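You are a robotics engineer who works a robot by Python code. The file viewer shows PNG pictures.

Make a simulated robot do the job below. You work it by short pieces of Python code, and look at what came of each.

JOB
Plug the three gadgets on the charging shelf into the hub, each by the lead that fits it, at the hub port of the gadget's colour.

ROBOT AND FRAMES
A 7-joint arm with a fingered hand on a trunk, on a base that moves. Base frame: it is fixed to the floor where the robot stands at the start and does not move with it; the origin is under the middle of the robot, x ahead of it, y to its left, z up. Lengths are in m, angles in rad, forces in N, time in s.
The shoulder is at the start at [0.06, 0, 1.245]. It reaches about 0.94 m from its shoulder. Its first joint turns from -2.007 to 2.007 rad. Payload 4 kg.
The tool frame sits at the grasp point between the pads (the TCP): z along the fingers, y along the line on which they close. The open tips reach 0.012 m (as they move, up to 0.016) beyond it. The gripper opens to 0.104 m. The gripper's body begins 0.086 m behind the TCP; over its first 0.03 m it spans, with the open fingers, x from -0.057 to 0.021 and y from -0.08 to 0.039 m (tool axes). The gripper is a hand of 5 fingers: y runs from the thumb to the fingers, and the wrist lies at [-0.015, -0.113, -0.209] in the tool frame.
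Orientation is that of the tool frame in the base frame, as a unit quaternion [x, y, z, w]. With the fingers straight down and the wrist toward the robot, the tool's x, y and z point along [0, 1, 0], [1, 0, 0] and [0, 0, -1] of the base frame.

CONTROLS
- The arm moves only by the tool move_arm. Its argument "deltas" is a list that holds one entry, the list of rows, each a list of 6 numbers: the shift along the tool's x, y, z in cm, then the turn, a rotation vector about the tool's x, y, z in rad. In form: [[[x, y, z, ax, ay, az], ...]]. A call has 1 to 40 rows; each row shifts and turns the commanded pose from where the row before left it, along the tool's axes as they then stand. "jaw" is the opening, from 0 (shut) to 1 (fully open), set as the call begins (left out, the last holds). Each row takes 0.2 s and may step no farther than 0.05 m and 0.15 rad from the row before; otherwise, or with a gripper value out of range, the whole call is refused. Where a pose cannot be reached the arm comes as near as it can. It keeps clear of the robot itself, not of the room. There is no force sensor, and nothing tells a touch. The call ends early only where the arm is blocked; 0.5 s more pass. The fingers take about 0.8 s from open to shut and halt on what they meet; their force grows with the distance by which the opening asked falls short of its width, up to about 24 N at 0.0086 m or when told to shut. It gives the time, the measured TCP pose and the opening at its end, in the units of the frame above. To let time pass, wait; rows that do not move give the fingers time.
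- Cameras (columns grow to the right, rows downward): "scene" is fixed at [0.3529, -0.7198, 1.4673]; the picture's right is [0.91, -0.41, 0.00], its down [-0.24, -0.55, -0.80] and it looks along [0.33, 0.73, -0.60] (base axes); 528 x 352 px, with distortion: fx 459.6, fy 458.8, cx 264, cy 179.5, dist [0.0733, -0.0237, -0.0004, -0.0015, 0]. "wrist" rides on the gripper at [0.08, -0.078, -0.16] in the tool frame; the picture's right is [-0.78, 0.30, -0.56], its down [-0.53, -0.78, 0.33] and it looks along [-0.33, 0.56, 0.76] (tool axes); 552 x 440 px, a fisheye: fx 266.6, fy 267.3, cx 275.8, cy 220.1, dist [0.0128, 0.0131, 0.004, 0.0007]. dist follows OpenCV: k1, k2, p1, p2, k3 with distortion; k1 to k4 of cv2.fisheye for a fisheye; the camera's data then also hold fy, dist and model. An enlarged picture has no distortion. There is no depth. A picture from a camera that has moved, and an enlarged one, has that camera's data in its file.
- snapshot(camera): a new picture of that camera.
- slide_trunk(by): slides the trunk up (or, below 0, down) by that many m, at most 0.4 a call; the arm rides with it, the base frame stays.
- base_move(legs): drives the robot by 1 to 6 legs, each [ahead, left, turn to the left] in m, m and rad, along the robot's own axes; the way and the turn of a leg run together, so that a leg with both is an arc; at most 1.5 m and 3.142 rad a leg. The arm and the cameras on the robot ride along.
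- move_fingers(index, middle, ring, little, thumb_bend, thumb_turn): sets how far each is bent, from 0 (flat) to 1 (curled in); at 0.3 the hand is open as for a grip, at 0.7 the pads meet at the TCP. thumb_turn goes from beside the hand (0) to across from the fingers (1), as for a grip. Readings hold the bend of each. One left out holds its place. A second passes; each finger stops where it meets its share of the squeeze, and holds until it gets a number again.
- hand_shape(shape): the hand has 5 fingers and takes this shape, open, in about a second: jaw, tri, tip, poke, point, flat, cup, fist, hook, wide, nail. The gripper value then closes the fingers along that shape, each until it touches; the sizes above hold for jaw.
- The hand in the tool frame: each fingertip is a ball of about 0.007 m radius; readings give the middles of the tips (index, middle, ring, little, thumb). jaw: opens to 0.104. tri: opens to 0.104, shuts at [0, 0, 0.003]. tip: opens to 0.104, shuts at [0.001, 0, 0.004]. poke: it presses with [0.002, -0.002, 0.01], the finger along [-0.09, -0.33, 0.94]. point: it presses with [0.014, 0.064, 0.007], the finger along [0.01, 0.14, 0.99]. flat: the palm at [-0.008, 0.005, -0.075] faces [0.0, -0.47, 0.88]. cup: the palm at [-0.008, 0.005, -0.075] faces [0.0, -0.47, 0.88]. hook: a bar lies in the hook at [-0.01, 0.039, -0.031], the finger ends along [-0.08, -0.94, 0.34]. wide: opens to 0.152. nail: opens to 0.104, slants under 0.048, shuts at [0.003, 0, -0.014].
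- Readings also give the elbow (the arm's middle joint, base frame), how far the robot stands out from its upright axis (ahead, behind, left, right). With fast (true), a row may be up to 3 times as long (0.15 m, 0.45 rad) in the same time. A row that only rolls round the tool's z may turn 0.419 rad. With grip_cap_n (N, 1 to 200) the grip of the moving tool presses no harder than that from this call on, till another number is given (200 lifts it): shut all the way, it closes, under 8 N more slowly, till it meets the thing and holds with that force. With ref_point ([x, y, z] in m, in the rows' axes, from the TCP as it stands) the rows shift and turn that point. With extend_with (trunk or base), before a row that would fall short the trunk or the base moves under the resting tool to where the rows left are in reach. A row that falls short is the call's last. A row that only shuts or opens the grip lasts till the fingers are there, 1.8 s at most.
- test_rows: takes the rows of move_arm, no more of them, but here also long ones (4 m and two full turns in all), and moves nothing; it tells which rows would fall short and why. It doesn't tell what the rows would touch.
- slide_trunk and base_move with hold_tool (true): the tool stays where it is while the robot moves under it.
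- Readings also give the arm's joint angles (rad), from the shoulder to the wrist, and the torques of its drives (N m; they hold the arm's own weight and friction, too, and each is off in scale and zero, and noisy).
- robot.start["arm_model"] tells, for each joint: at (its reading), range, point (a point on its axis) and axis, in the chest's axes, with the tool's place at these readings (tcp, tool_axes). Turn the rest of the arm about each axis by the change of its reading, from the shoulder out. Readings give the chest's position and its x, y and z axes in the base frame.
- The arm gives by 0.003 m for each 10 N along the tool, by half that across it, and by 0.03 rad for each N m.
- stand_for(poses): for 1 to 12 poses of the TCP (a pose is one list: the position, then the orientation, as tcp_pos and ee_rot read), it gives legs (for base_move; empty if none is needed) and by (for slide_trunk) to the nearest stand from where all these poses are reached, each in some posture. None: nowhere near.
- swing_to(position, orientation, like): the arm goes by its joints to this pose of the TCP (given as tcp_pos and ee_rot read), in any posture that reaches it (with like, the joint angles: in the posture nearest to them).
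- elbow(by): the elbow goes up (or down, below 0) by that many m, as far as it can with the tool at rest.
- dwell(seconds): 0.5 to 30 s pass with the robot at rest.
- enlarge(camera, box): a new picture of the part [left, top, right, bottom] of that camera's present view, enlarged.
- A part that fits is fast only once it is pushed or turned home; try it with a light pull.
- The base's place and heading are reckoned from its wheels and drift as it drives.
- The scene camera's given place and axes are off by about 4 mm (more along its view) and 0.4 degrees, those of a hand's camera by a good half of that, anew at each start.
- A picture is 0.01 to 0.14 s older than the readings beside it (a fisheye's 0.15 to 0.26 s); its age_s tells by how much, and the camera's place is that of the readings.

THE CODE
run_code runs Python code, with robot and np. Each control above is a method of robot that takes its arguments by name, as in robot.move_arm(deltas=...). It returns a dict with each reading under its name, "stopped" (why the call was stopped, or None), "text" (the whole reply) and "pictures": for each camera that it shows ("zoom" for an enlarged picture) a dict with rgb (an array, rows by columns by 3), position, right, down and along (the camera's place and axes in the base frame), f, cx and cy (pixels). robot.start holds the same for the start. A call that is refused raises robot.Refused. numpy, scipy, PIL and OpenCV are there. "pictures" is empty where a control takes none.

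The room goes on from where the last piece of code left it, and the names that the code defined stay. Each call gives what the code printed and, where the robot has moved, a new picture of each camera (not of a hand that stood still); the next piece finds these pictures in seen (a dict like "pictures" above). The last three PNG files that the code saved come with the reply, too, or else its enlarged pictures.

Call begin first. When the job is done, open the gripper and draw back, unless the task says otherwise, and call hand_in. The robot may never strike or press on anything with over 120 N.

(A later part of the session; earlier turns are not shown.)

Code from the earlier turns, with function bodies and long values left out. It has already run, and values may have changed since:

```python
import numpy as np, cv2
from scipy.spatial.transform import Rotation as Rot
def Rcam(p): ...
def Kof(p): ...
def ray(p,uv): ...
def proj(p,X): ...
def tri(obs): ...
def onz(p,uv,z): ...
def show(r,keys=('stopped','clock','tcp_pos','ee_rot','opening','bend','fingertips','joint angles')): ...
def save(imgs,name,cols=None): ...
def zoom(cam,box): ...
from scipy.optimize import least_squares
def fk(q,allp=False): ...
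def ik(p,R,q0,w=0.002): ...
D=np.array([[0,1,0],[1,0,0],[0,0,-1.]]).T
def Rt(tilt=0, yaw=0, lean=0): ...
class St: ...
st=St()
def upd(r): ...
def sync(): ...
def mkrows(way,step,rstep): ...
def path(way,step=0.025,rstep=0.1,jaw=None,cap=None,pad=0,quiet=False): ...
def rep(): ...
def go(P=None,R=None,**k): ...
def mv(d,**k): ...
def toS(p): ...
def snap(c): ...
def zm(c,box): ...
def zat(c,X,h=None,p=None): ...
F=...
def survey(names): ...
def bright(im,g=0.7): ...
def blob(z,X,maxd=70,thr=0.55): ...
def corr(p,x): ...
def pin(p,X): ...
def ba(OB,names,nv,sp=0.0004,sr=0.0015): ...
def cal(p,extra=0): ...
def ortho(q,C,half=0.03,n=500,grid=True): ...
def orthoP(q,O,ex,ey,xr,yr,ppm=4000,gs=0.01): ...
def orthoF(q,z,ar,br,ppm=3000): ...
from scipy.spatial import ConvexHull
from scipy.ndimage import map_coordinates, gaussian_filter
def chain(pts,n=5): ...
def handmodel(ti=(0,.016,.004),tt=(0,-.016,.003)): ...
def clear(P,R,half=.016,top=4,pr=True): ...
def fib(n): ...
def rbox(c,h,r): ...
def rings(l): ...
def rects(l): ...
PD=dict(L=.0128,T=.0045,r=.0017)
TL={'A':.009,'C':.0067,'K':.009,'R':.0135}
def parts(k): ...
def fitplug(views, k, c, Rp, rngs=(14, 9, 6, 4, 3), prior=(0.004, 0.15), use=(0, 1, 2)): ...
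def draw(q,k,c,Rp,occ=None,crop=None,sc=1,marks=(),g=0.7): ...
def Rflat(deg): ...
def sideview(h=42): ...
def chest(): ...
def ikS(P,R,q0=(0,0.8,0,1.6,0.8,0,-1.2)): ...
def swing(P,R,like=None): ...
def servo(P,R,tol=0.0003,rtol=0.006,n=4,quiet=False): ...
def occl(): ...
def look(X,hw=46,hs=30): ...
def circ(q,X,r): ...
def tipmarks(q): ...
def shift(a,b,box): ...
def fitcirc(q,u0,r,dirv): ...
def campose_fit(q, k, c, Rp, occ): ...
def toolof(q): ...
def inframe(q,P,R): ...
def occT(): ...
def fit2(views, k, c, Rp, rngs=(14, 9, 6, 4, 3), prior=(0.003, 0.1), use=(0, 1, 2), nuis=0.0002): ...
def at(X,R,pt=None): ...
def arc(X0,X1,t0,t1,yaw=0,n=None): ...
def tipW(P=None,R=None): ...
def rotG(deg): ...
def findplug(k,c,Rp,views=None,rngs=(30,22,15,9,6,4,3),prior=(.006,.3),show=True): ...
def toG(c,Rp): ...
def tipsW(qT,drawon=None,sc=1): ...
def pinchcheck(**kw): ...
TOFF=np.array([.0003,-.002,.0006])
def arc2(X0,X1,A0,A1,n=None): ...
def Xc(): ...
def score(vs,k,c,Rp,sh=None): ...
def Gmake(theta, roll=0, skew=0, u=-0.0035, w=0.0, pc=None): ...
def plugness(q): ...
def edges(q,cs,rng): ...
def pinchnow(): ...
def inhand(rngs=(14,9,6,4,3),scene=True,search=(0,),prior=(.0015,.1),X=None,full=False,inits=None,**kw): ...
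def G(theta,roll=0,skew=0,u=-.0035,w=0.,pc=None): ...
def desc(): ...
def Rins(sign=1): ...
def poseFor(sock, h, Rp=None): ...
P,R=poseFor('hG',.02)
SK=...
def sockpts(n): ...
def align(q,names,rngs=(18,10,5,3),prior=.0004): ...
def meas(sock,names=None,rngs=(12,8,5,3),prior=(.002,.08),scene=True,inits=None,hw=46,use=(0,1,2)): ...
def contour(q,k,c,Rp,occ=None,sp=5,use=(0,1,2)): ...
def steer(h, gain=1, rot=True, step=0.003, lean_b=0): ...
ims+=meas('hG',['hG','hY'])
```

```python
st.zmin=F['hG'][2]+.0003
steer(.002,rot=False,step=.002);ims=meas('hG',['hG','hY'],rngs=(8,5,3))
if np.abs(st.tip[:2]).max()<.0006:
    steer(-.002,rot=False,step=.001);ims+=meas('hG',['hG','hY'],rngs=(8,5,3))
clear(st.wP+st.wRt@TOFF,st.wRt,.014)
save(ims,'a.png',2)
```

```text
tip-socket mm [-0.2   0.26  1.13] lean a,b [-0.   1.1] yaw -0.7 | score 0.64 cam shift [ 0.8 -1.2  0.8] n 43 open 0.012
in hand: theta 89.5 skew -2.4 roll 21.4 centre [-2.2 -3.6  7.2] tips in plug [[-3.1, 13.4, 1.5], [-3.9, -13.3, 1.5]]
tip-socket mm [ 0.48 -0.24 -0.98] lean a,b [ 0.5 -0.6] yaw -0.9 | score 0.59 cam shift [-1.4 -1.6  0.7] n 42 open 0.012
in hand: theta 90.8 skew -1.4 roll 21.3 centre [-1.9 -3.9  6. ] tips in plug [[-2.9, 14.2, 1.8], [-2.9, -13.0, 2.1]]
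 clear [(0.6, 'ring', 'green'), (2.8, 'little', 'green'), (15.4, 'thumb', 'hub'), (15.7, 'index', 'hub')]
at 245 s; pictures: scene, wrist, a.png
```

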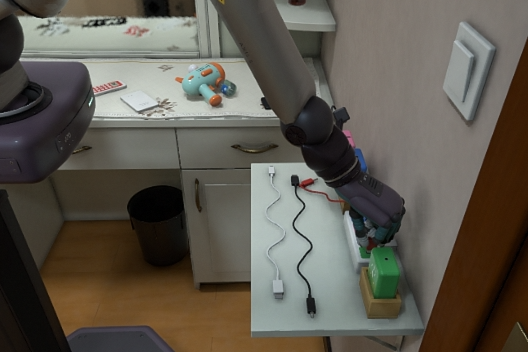

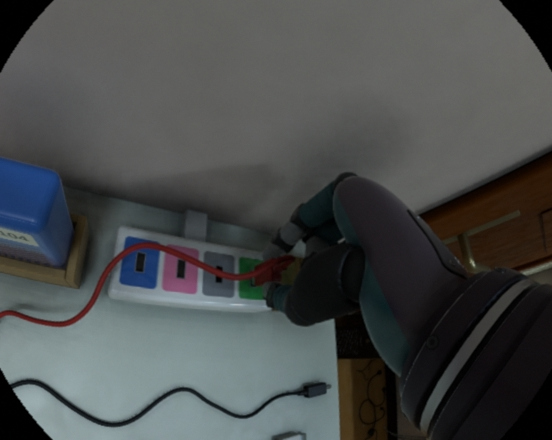

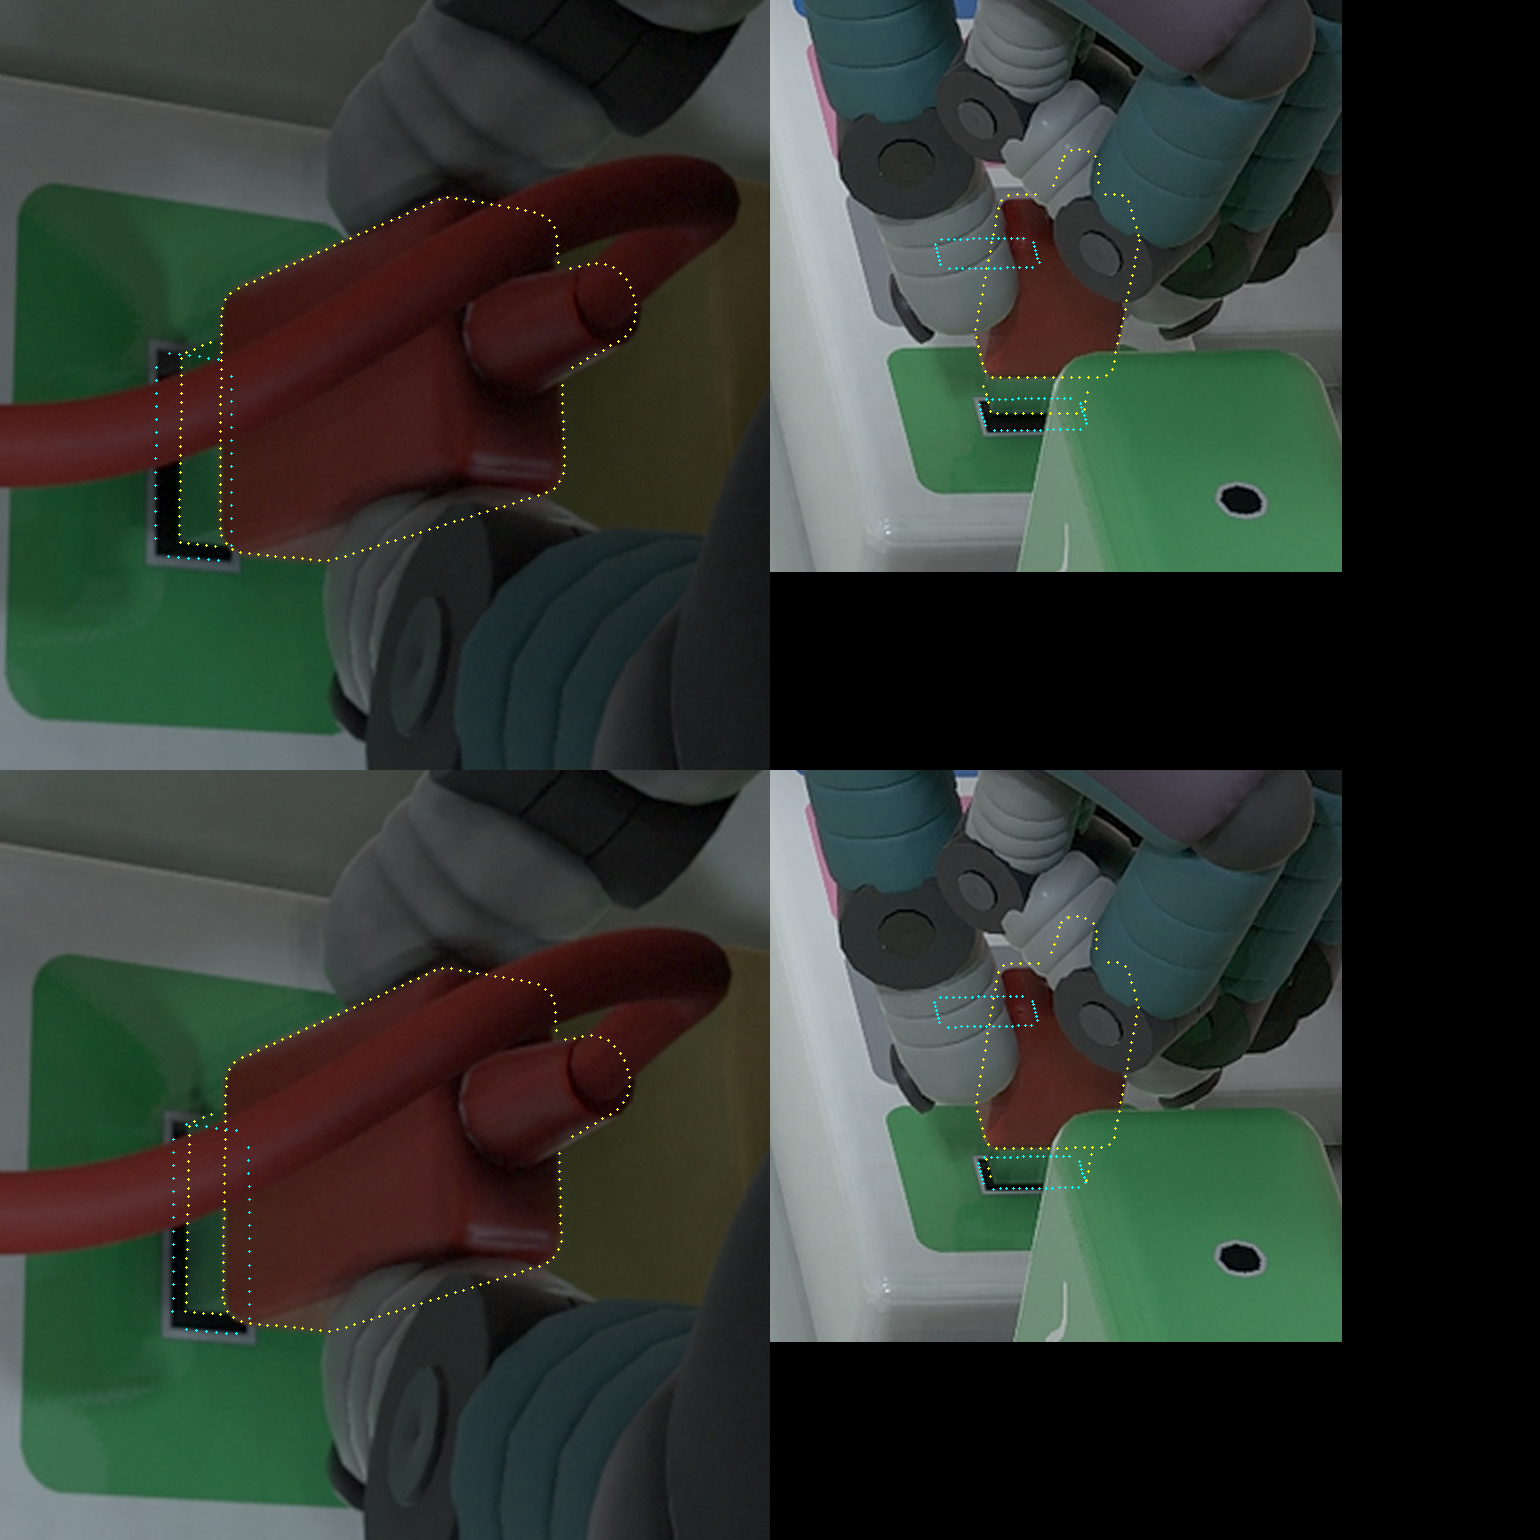

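```python
def nudge(d=(0,0,0),tilt=0,lean=0,yaw=0,n=3):
    pc=pinchnow();X=st.cP+st.cR@pc;Q=Rot.from_rotvec(np.radians([tilt,-lean,yaw])).as_matrix();R=Q@st.cR
    d=np.array(d,float)/1000;go(X+d-R@pc,R,step=max(.0004,np.linalg.norm(X+d-R@pc-st.cP)/n),rstep=.02,pad=1,quiet=True)
    if tilt or lean or yaw:
        Ql=st.cR.T@Q.T@st.cR;st.gc=pc+Ql@(st.gc-pc);st.gR=Ql@st.gR
nudge((-.7,.3,0));ims=meas('hG',['hG','hY'],rngs=(8,5,3))
nudge((0,0,-2),tilt=-2);ims+=meas('hG',['hG','hY'],rngs=(8,5,3))
clear(st.wP+st.wRt@TOFF,st.wRt,.014)
save(ims,'a.png',2)
```

```text
tip-socket mm [ 0.38 -0.24 -1.03] lean a,b [ 0.4 -0.7] yaw -0.9 | score 0.59 cam shift [-1.5 -1.6  0.7] n 42 open 0.012
in hand: theta 90.9 skew -1.4 roll 21.2 centre [-1.9 -3.9  6. ] tips in plug [[-2.9, 14.2, 1.8], [-2.8, -13.0, 2.1]]
tip-socket mm [-0.01 -0.33 -2.04] lean a,b [ 0.4 -2.5] yaw 0.1 | score 0.60 cam shift [-0.8 -0.2 -0.2] n 42 open 0.0121
in hand: theta 90.6 skew -1.5 roll 22.2 centre [-2.6 -3.4  7.1] tips in plug [[-3.9, 13.9, 1.1], [-3.9, -13.3, 1.0]]
 clear [(3.9, 'ring', 'green'), (4.7, 'little', 'green'), (15.1, 'thumb', 'hub'), (15.7, 'index', 'hub')]
at 248 s; pictures: scene, wrist, a.png
```

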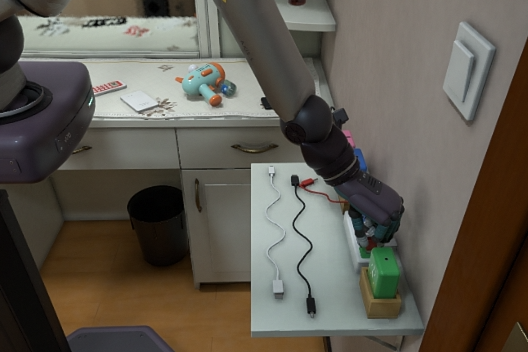

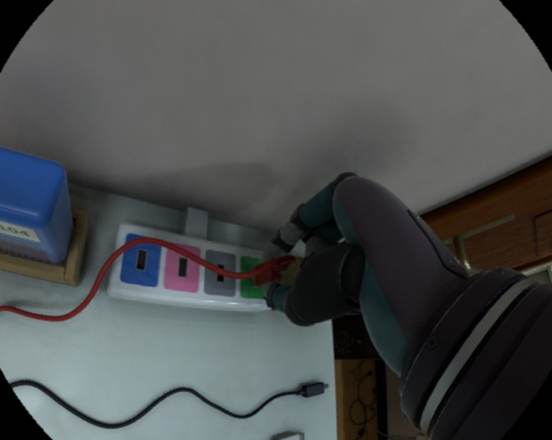

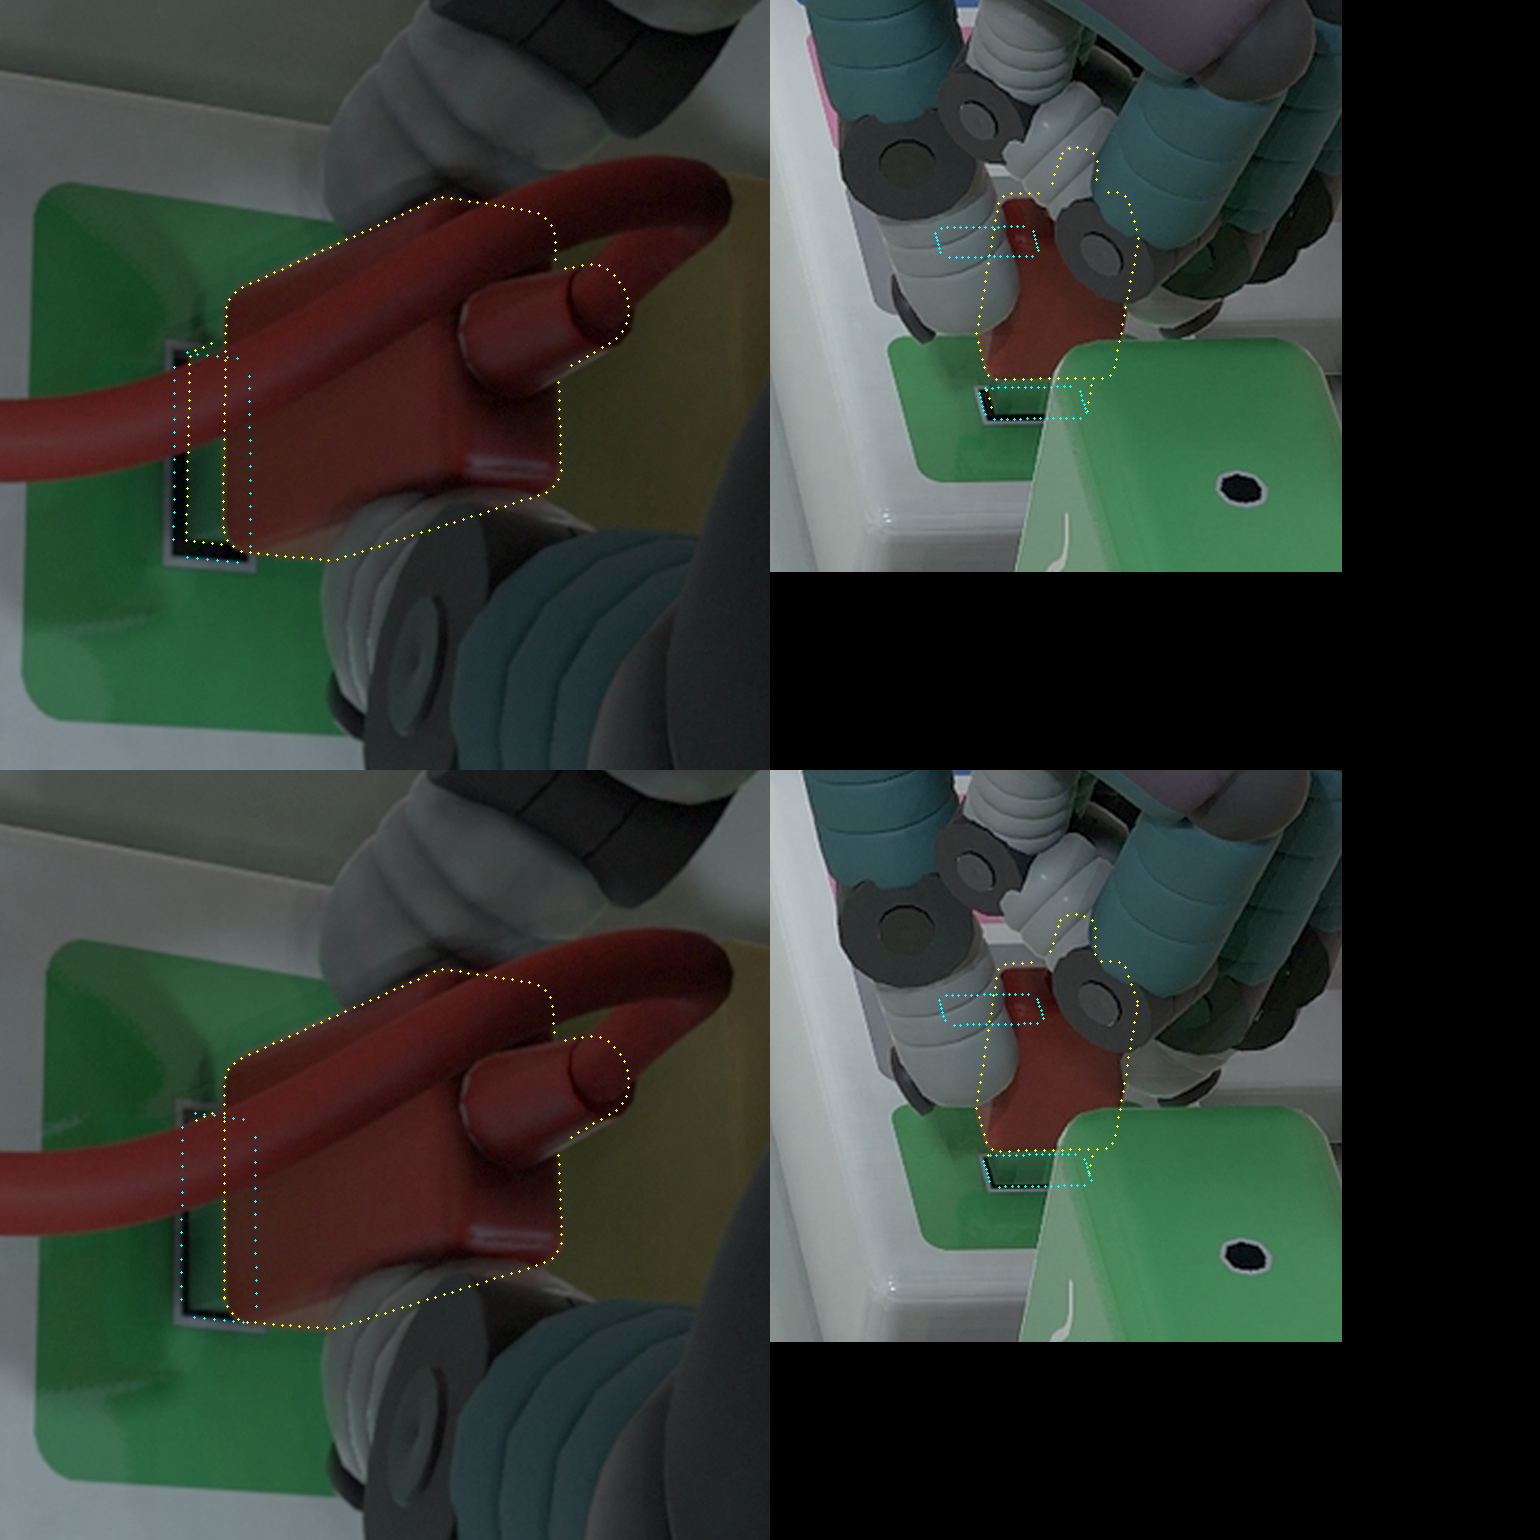

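```python
def meas(sock,names=None,rngs=(12,8,5,3),prior=(.002,.08),scene=True,inits=None,hw=46,use=(0,1,2),ref=None):
    upd(robot.dwell(seconds=.5));X=st.P+st.R@(st.gc+.008*st.gR[:,0]);pw=snap('wrist')
    qw=cal(zat('wrist',X,hw,pw));qs=cal(zat('scene',X,30))
    if ref:
        qr=cal(zat('wrist',np.mean([F[n] for n in ref],0),46,pw));qr,x,n=align(qr,ref)
        for k in('position','right','down','along'): qw[k]=qr[k]
        st.qr=qr
    else: qw,x,n=align(qw,names or [sock])
    P,R=toolof(qw);o=occT();o=np.c_[P+o[:,:3]@R.T,o[:,3]]
    vs=[(qw,o,0)]+([(qs,o,0)] if scene else []);best=None
    for gc,gR in (inits or [(st.gc,st.gR)]):
        c,Rp,sh,e=fit2(vs,st.k,P+R@gc,R@gR,rngs,prior,use=use);s=score(vs,st.k,c,Rp)
        if best is None or s>best[0]: best=(s,c,Rp)
    s,c,Rp=best;st.gc=R.T@(c-P);st.gR=R.T@Rp;st.wc,st.wR,st.wP,st.wRt=c,Rp,P,R;st.vsW=[qw,qs];st.score=s
    st.tip=c+(PD['L']+TL[st.k])*Rp[:,0]-F[sock];u=Rp[:,0];v=Rp[:,1]
    print(f'tip-socket mm {(1000*st.tip).round(2)} lean a,b {np.degrees(np.arcsin(u[:2])).round(1)} yaw {np.degrees(np.arctan(v[1]/v[0])):.1f} | score {s:.2f} cam shift {(1000*x).round(1)} n {n} open {st.r["opening"]} cmd z {st.cP[2]:.4f} real z {P[2]:.4f}');desc()
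    return [draw(q,st.k,c,Rp,None,sc=2.2,crop=175 if i==0 else 130,marks=[sockpts(n)[0] for n in (names or [sock])]) for i,q in enumerate((qw,qs))]
nudge((0,-.6,-2.5),tilt=-2);ims=meas('hG',ref=['hY','hP'],rngs=(10,6,4,3))
nudge((0,0,-2.5),tilt=-2.5);ims+=meas('hG',ref=['hY','hP'],rngs=(10,6,4,3))
clear(st.wP+st.wRt@TOFF,st.wRt,.014)
save(ims,'a.png',2)
```

```text
tip-socket mm [ 0.04 -0.41 -2.95] lean a,b [-0.1 -1.7] yaw 2.0 | score 0.61 cam shift [-0.1 -1.1  0.7] n 68 open 0.012 cmd z 0.9356 real z 0.9373
in hand: theta 88.0 skew -2.9 roll 23.9 centre [-2.2 -3.8  6. ] tips in plug [[-3.1, 14.1, 2.0], [-2.8, -13.0, 1.0]]
tip-socket mm [ 0.04 -0.4  -4.05] lean a,b [-0.4 -1.2] yaw 2.8 | score 0.61 cam shift [-1.3 -0.6 -0.1] n 64 open 0.0123 cmd z 0.9330 real z 0.9357
in hand: theta 85.4 skew -4.6 roll 24.6 centre [-2.4 -3.7  5.6] tips in plug [[-2.9, 14.0, 1.9], [-2.8, -12.5, 1.1]]
 clear [(5.6, 'little', 'green'), (6.3, 'ring', 'green'), (11.0, 'thumb', 'hub'), (12.6, 'index', 'hub')]
at 251 s; pictures: scene, wrist, a.png
```

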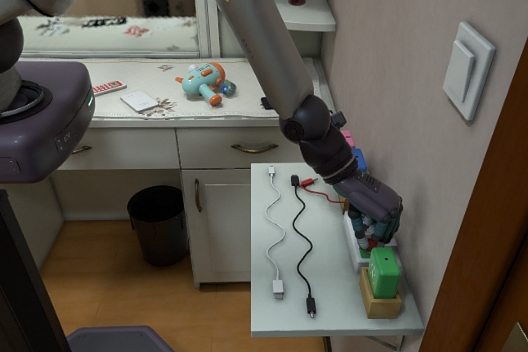

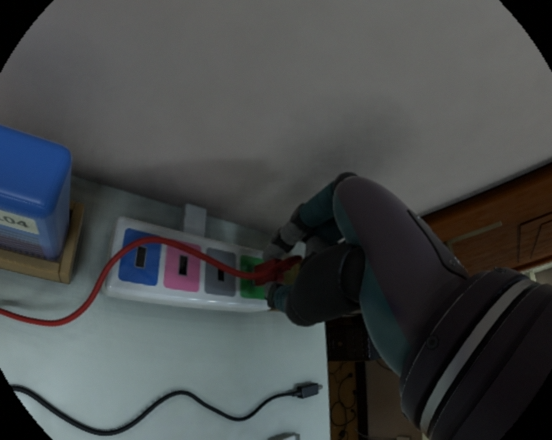

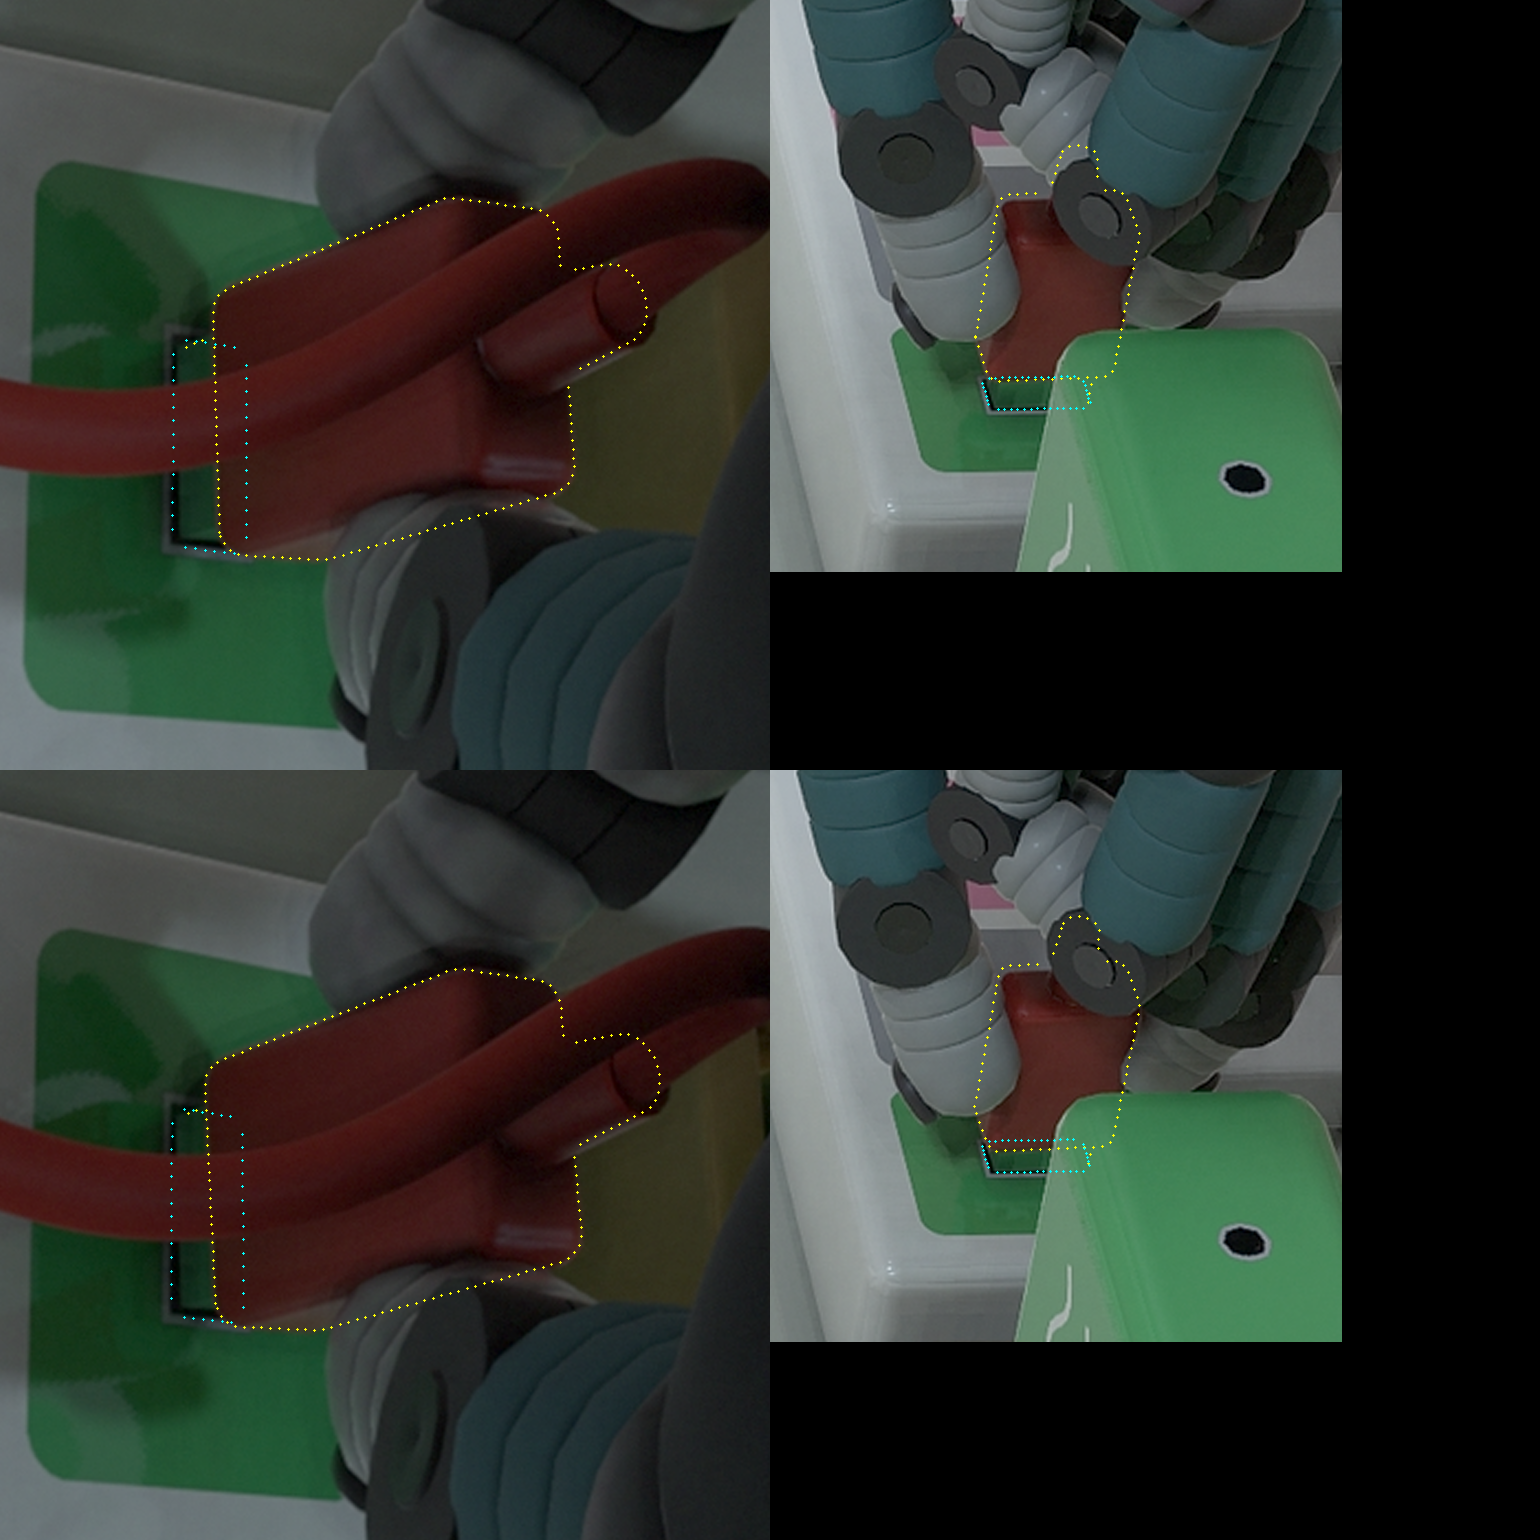

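```python
nudge((0,-.3,-2),yaw=-3);ims=meas('hG',ref=['hY','hP'],rngs=(10,6,4,3))
nudge((0,0,-2));ims+=meas('hG',ref=['hY','hP'],rngs=(10,6,4,3))
clear(st.wP+st.wRt@TOFF,st.wRt,.014);print(st.r['joint torques'])
save(ims,'a.png',2)
```

```text
tip-socket mm [ 0.16 -0.13 -4.99] lean a,b [-1.4 -0.4] yaw -3.6 | score 0.61 cam shift [-1.5 -0.2  0.7] n 67 open 0.0124 cmd z 0.9310 real z 0.9342
in hand: theta 85.4 skew -5.9 roll 20.8 centre [-1.4 -4.1  4.8] tips in plug [[-2.5, 14.1, 2.1], [-1.2, -13.1, 1.3]]
tip-socket mm [ 0.04 -0.16 -5.17] lean a,b [-2.1  0.3] yaw -3.5 | score 0.60 cam shift [-1.8 -0.9  0.6] n 68 open 0.0125 cmd z 0.9290 real z 0.9338
in hand: theta 85.0 skew -6.9 roll 20.9 centre [-1.6 -3.9  4.6] tips in plug [[-2.5, 13.9, 1.9], [-0.8, -13.2, 1.0]]
 clear [(3.3, 'little', 'green'), (4.3, 'ring', 'green'), (9.0, 'thumb', 'hub'), (10.7, 'index', 'hub')]
[0.24, -14.59, -0.87, -1.4, 0.07, 0.32, 0.08]
at 254 s; pictures: scene, wrist, a.png
```

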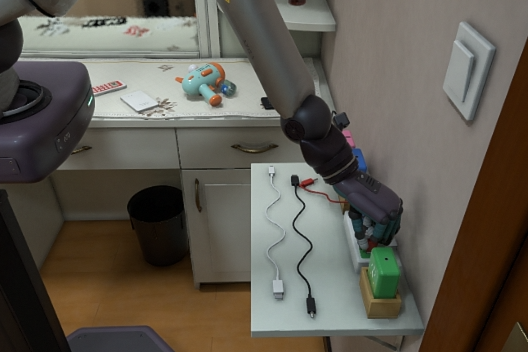

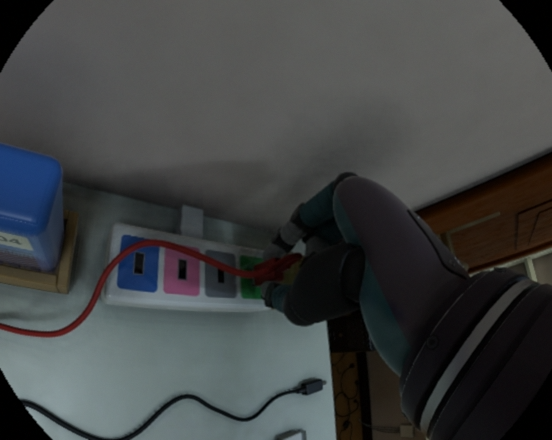

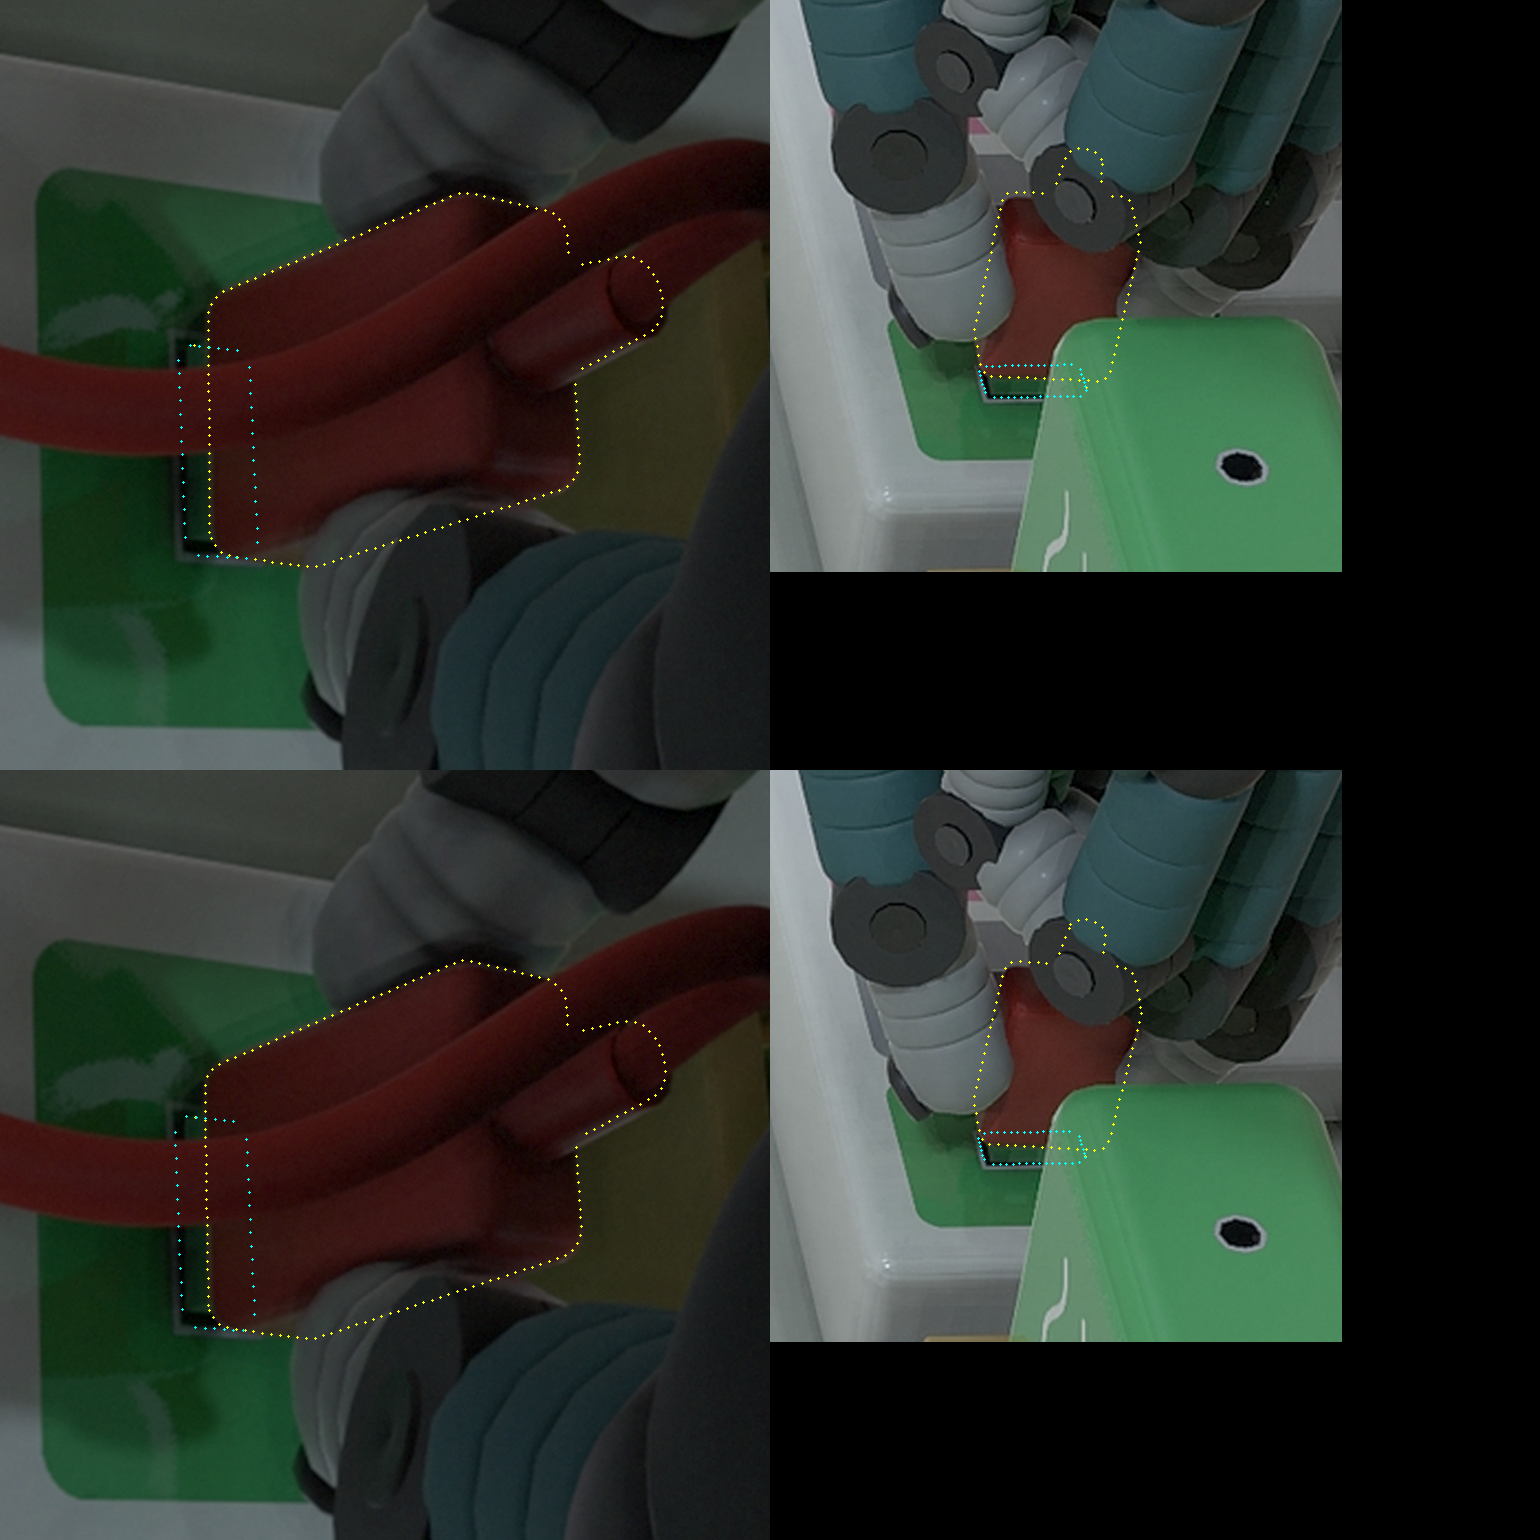

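```python
print(st.r['fingertips'])
nudge((-1,0,1),yaw=1.5);go(jaw=0,cap=12,pad=2,quiet=True);ims=meas('hG',ref=['hY','hP'],rngs=(10,6,4,3));print(st.r['joint torques'])
nudge((0,0,-2.5));ims+=meas('hG',ref=['hY','hP'],rngs=(10,6,4,3))
clear(st.wP+st.wRt@TOFF,st.wRt,.014);print(st.r['joint torques'],st.r['fingertips'])
save(ims,'a.png',2)
```

```text
[[0.0013, 0.012, 0.0029], [-0.0081, -0.0018, -0.0591], [-0.0259, -0.0047, -0.0666], [-0.037, -0.0058, -0.0702], [-0.0077, -0.0137, 0.0023]]
tip-socket mm [ 0.14 -0.3  -5.24] lean a,b [-0.8 -1.2] yaw -2.9 | score 0.59 cam shift [-0.7 -0.5  1.1] n 70 open 0.0119 cmd z 0.9300 real z 0.9335
in hand: theta 85.2 skew -5.1 roll 20.2 centre [-1.4 -3.3  4.5] tips in plug [[-1.9, 13.5, 1.7], [-0.9, -12.0, -0.3]]
[0.14, -15.11, -0.96, -0.87, 0.06, 0.46, 0.02]
tip-socket mm [-0.06 -0.2  -8.47] lean a,b [-1.3  0.2] yaw -4.4 | score 0.59 cam shift [-0.4 -1.4  0.4] n 70 open 0.0118 cmd z 0.9275 real z 0.9309
in hand: theta 84.3 skew -6.1 roll 18.7 centre [-1.7 -3.1  5.2] tips in plug [[-2.7, 13.3, 0.8], [-1.4, -12.3, -0.4]]
 clear [(1.2, 'little', 'green'), (5.3, 'ring', 'green'), (6.2, 'thumb', 'hub'), (7.8, 'index', 'hub')]
[0.3, -15.55, -0.98, -1.33, 0.04, 0.29, 0.03] [[0.0013, 0.012, 0.0029], [-0.0081, -0.0018, -0.0591], [-0.0259, -0.0047, -0.0666], [-0.037, -0.0058, -0.0702], [-0.0058, -0.0126, 0.0023]]
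at 258 s; pictures: scene, wrist, a.png
```

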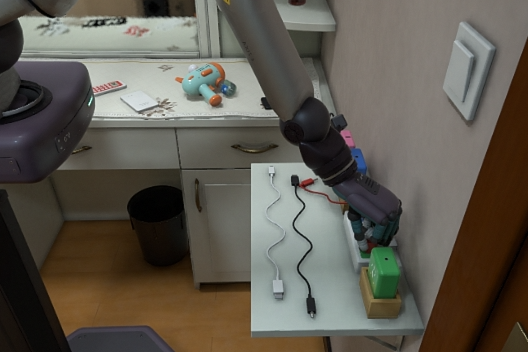

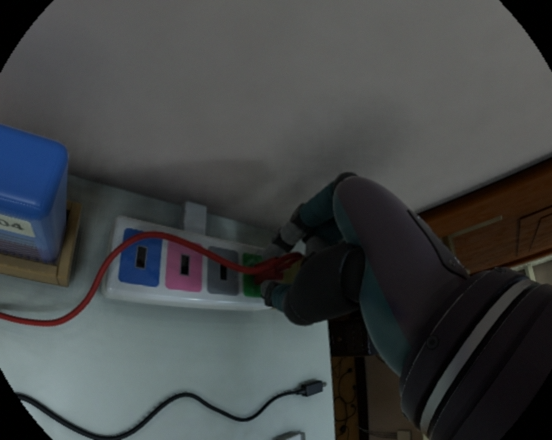

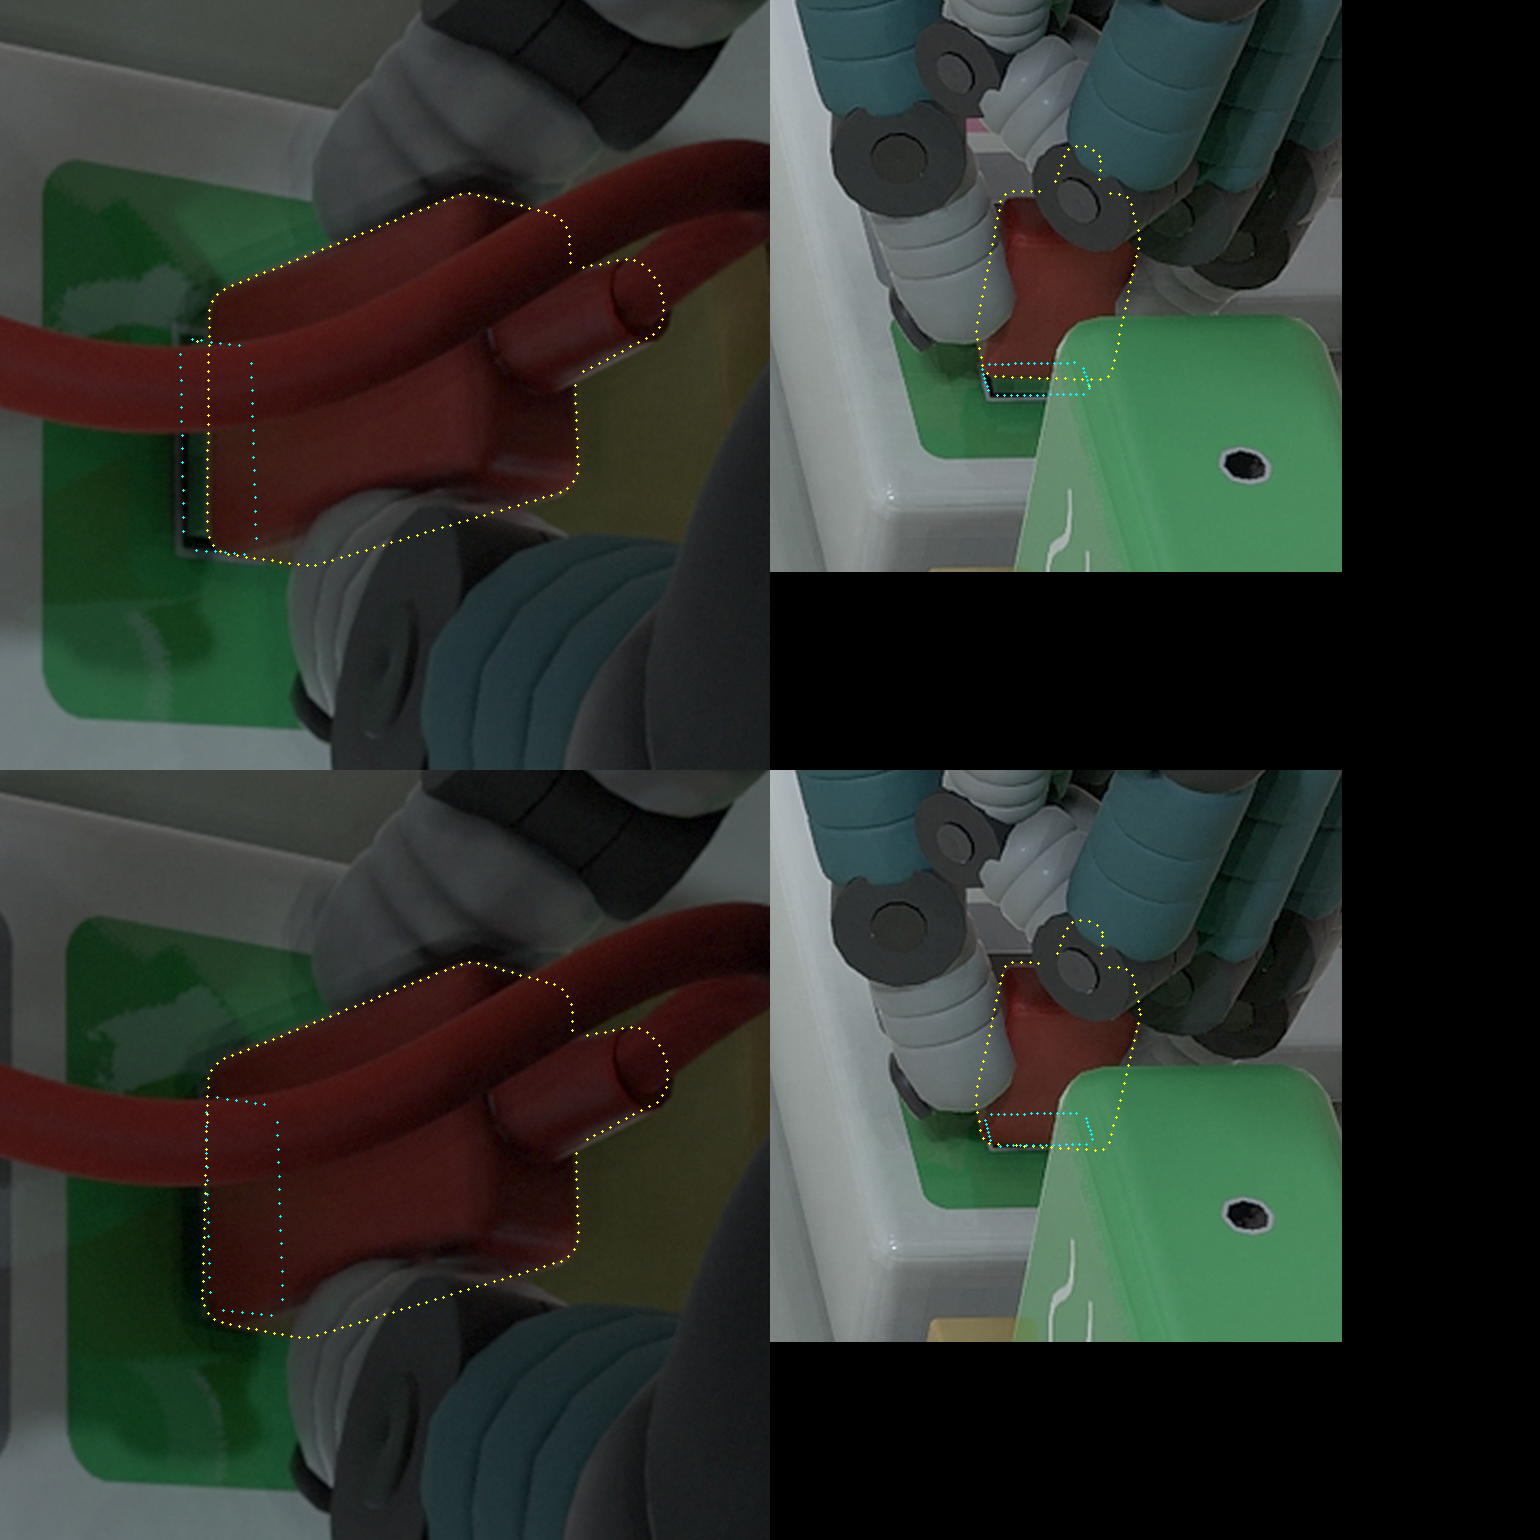

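```python
nudge((0,0,-1),yaw=2,tilt=-2);ims=meas('hG',ref=['hY','hP'],rngs=(10,6,4,3));print(st.r['joint torques'])
nudge((0,0,-1.5));ims+=meas('hG',ref=['hY','hP'],rngs=(10,6,4,3))
clear(st.wP+st.wRt@TOFF,st.wRt,.014);print(st.r['joint torques'],st.r['fingertips'])
save(ims,'a.png',2)
```

```text
tip-socket mm [-0.1  -0.29 -9.01] lean a,b [-0.6 -1. ] yaw -1.9 | score 0.64 cam shift [-0.6  0.1  0.3] n 74 open 0.0116 cmd z 0.9264 real z 0.9300
in hand: theta 83.4 skew -5.6 roll 19.2 centre [-1.5 -3.1  4.8] tips in plug [[-1.1, 13.1, 2.1], [-1.9, -12.3, 1.4]]
[0.47, -15.36, -1.13, -1.21, 0.01, 0.29, 0.01]
tip-socket mm [-0.03  0.44 -9.7 ] lean a,b [-1.4  1.5] yaw -4.6 | score 0.62 cam shift [-0.8 -1.   1.1] n 76 open 0.0125 cmd z 0.9249 real z 0.9291
in hand: theta 81.3 skew -7.2 roll 16.1 centre [-1.6 -3.2  4.6] tips in plug [[-2.6, 13.3, 0.8], [-1.8, -12.5, 1.4]]
 clear [(1.9, 'little', 'green'), (4.2, 'thumb', 'hub'), (6.2, 'index', 'hub'), (7.1, 'ring', 'green')]
[-0.14, -15.12, -0.81, -1.83, 0.09, 0.3, 0.04] [[0.0009, 0.012, 0.0027], [-0.0081, -0.0018, -0.0591], [-0.0259, -0.0047, -0.0666], [-0.037, -0.0058, -0.0702], [-0.0072, -0.0125, 0.0016]]
at 261 s; pictures: scene, wrist, a.png
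```

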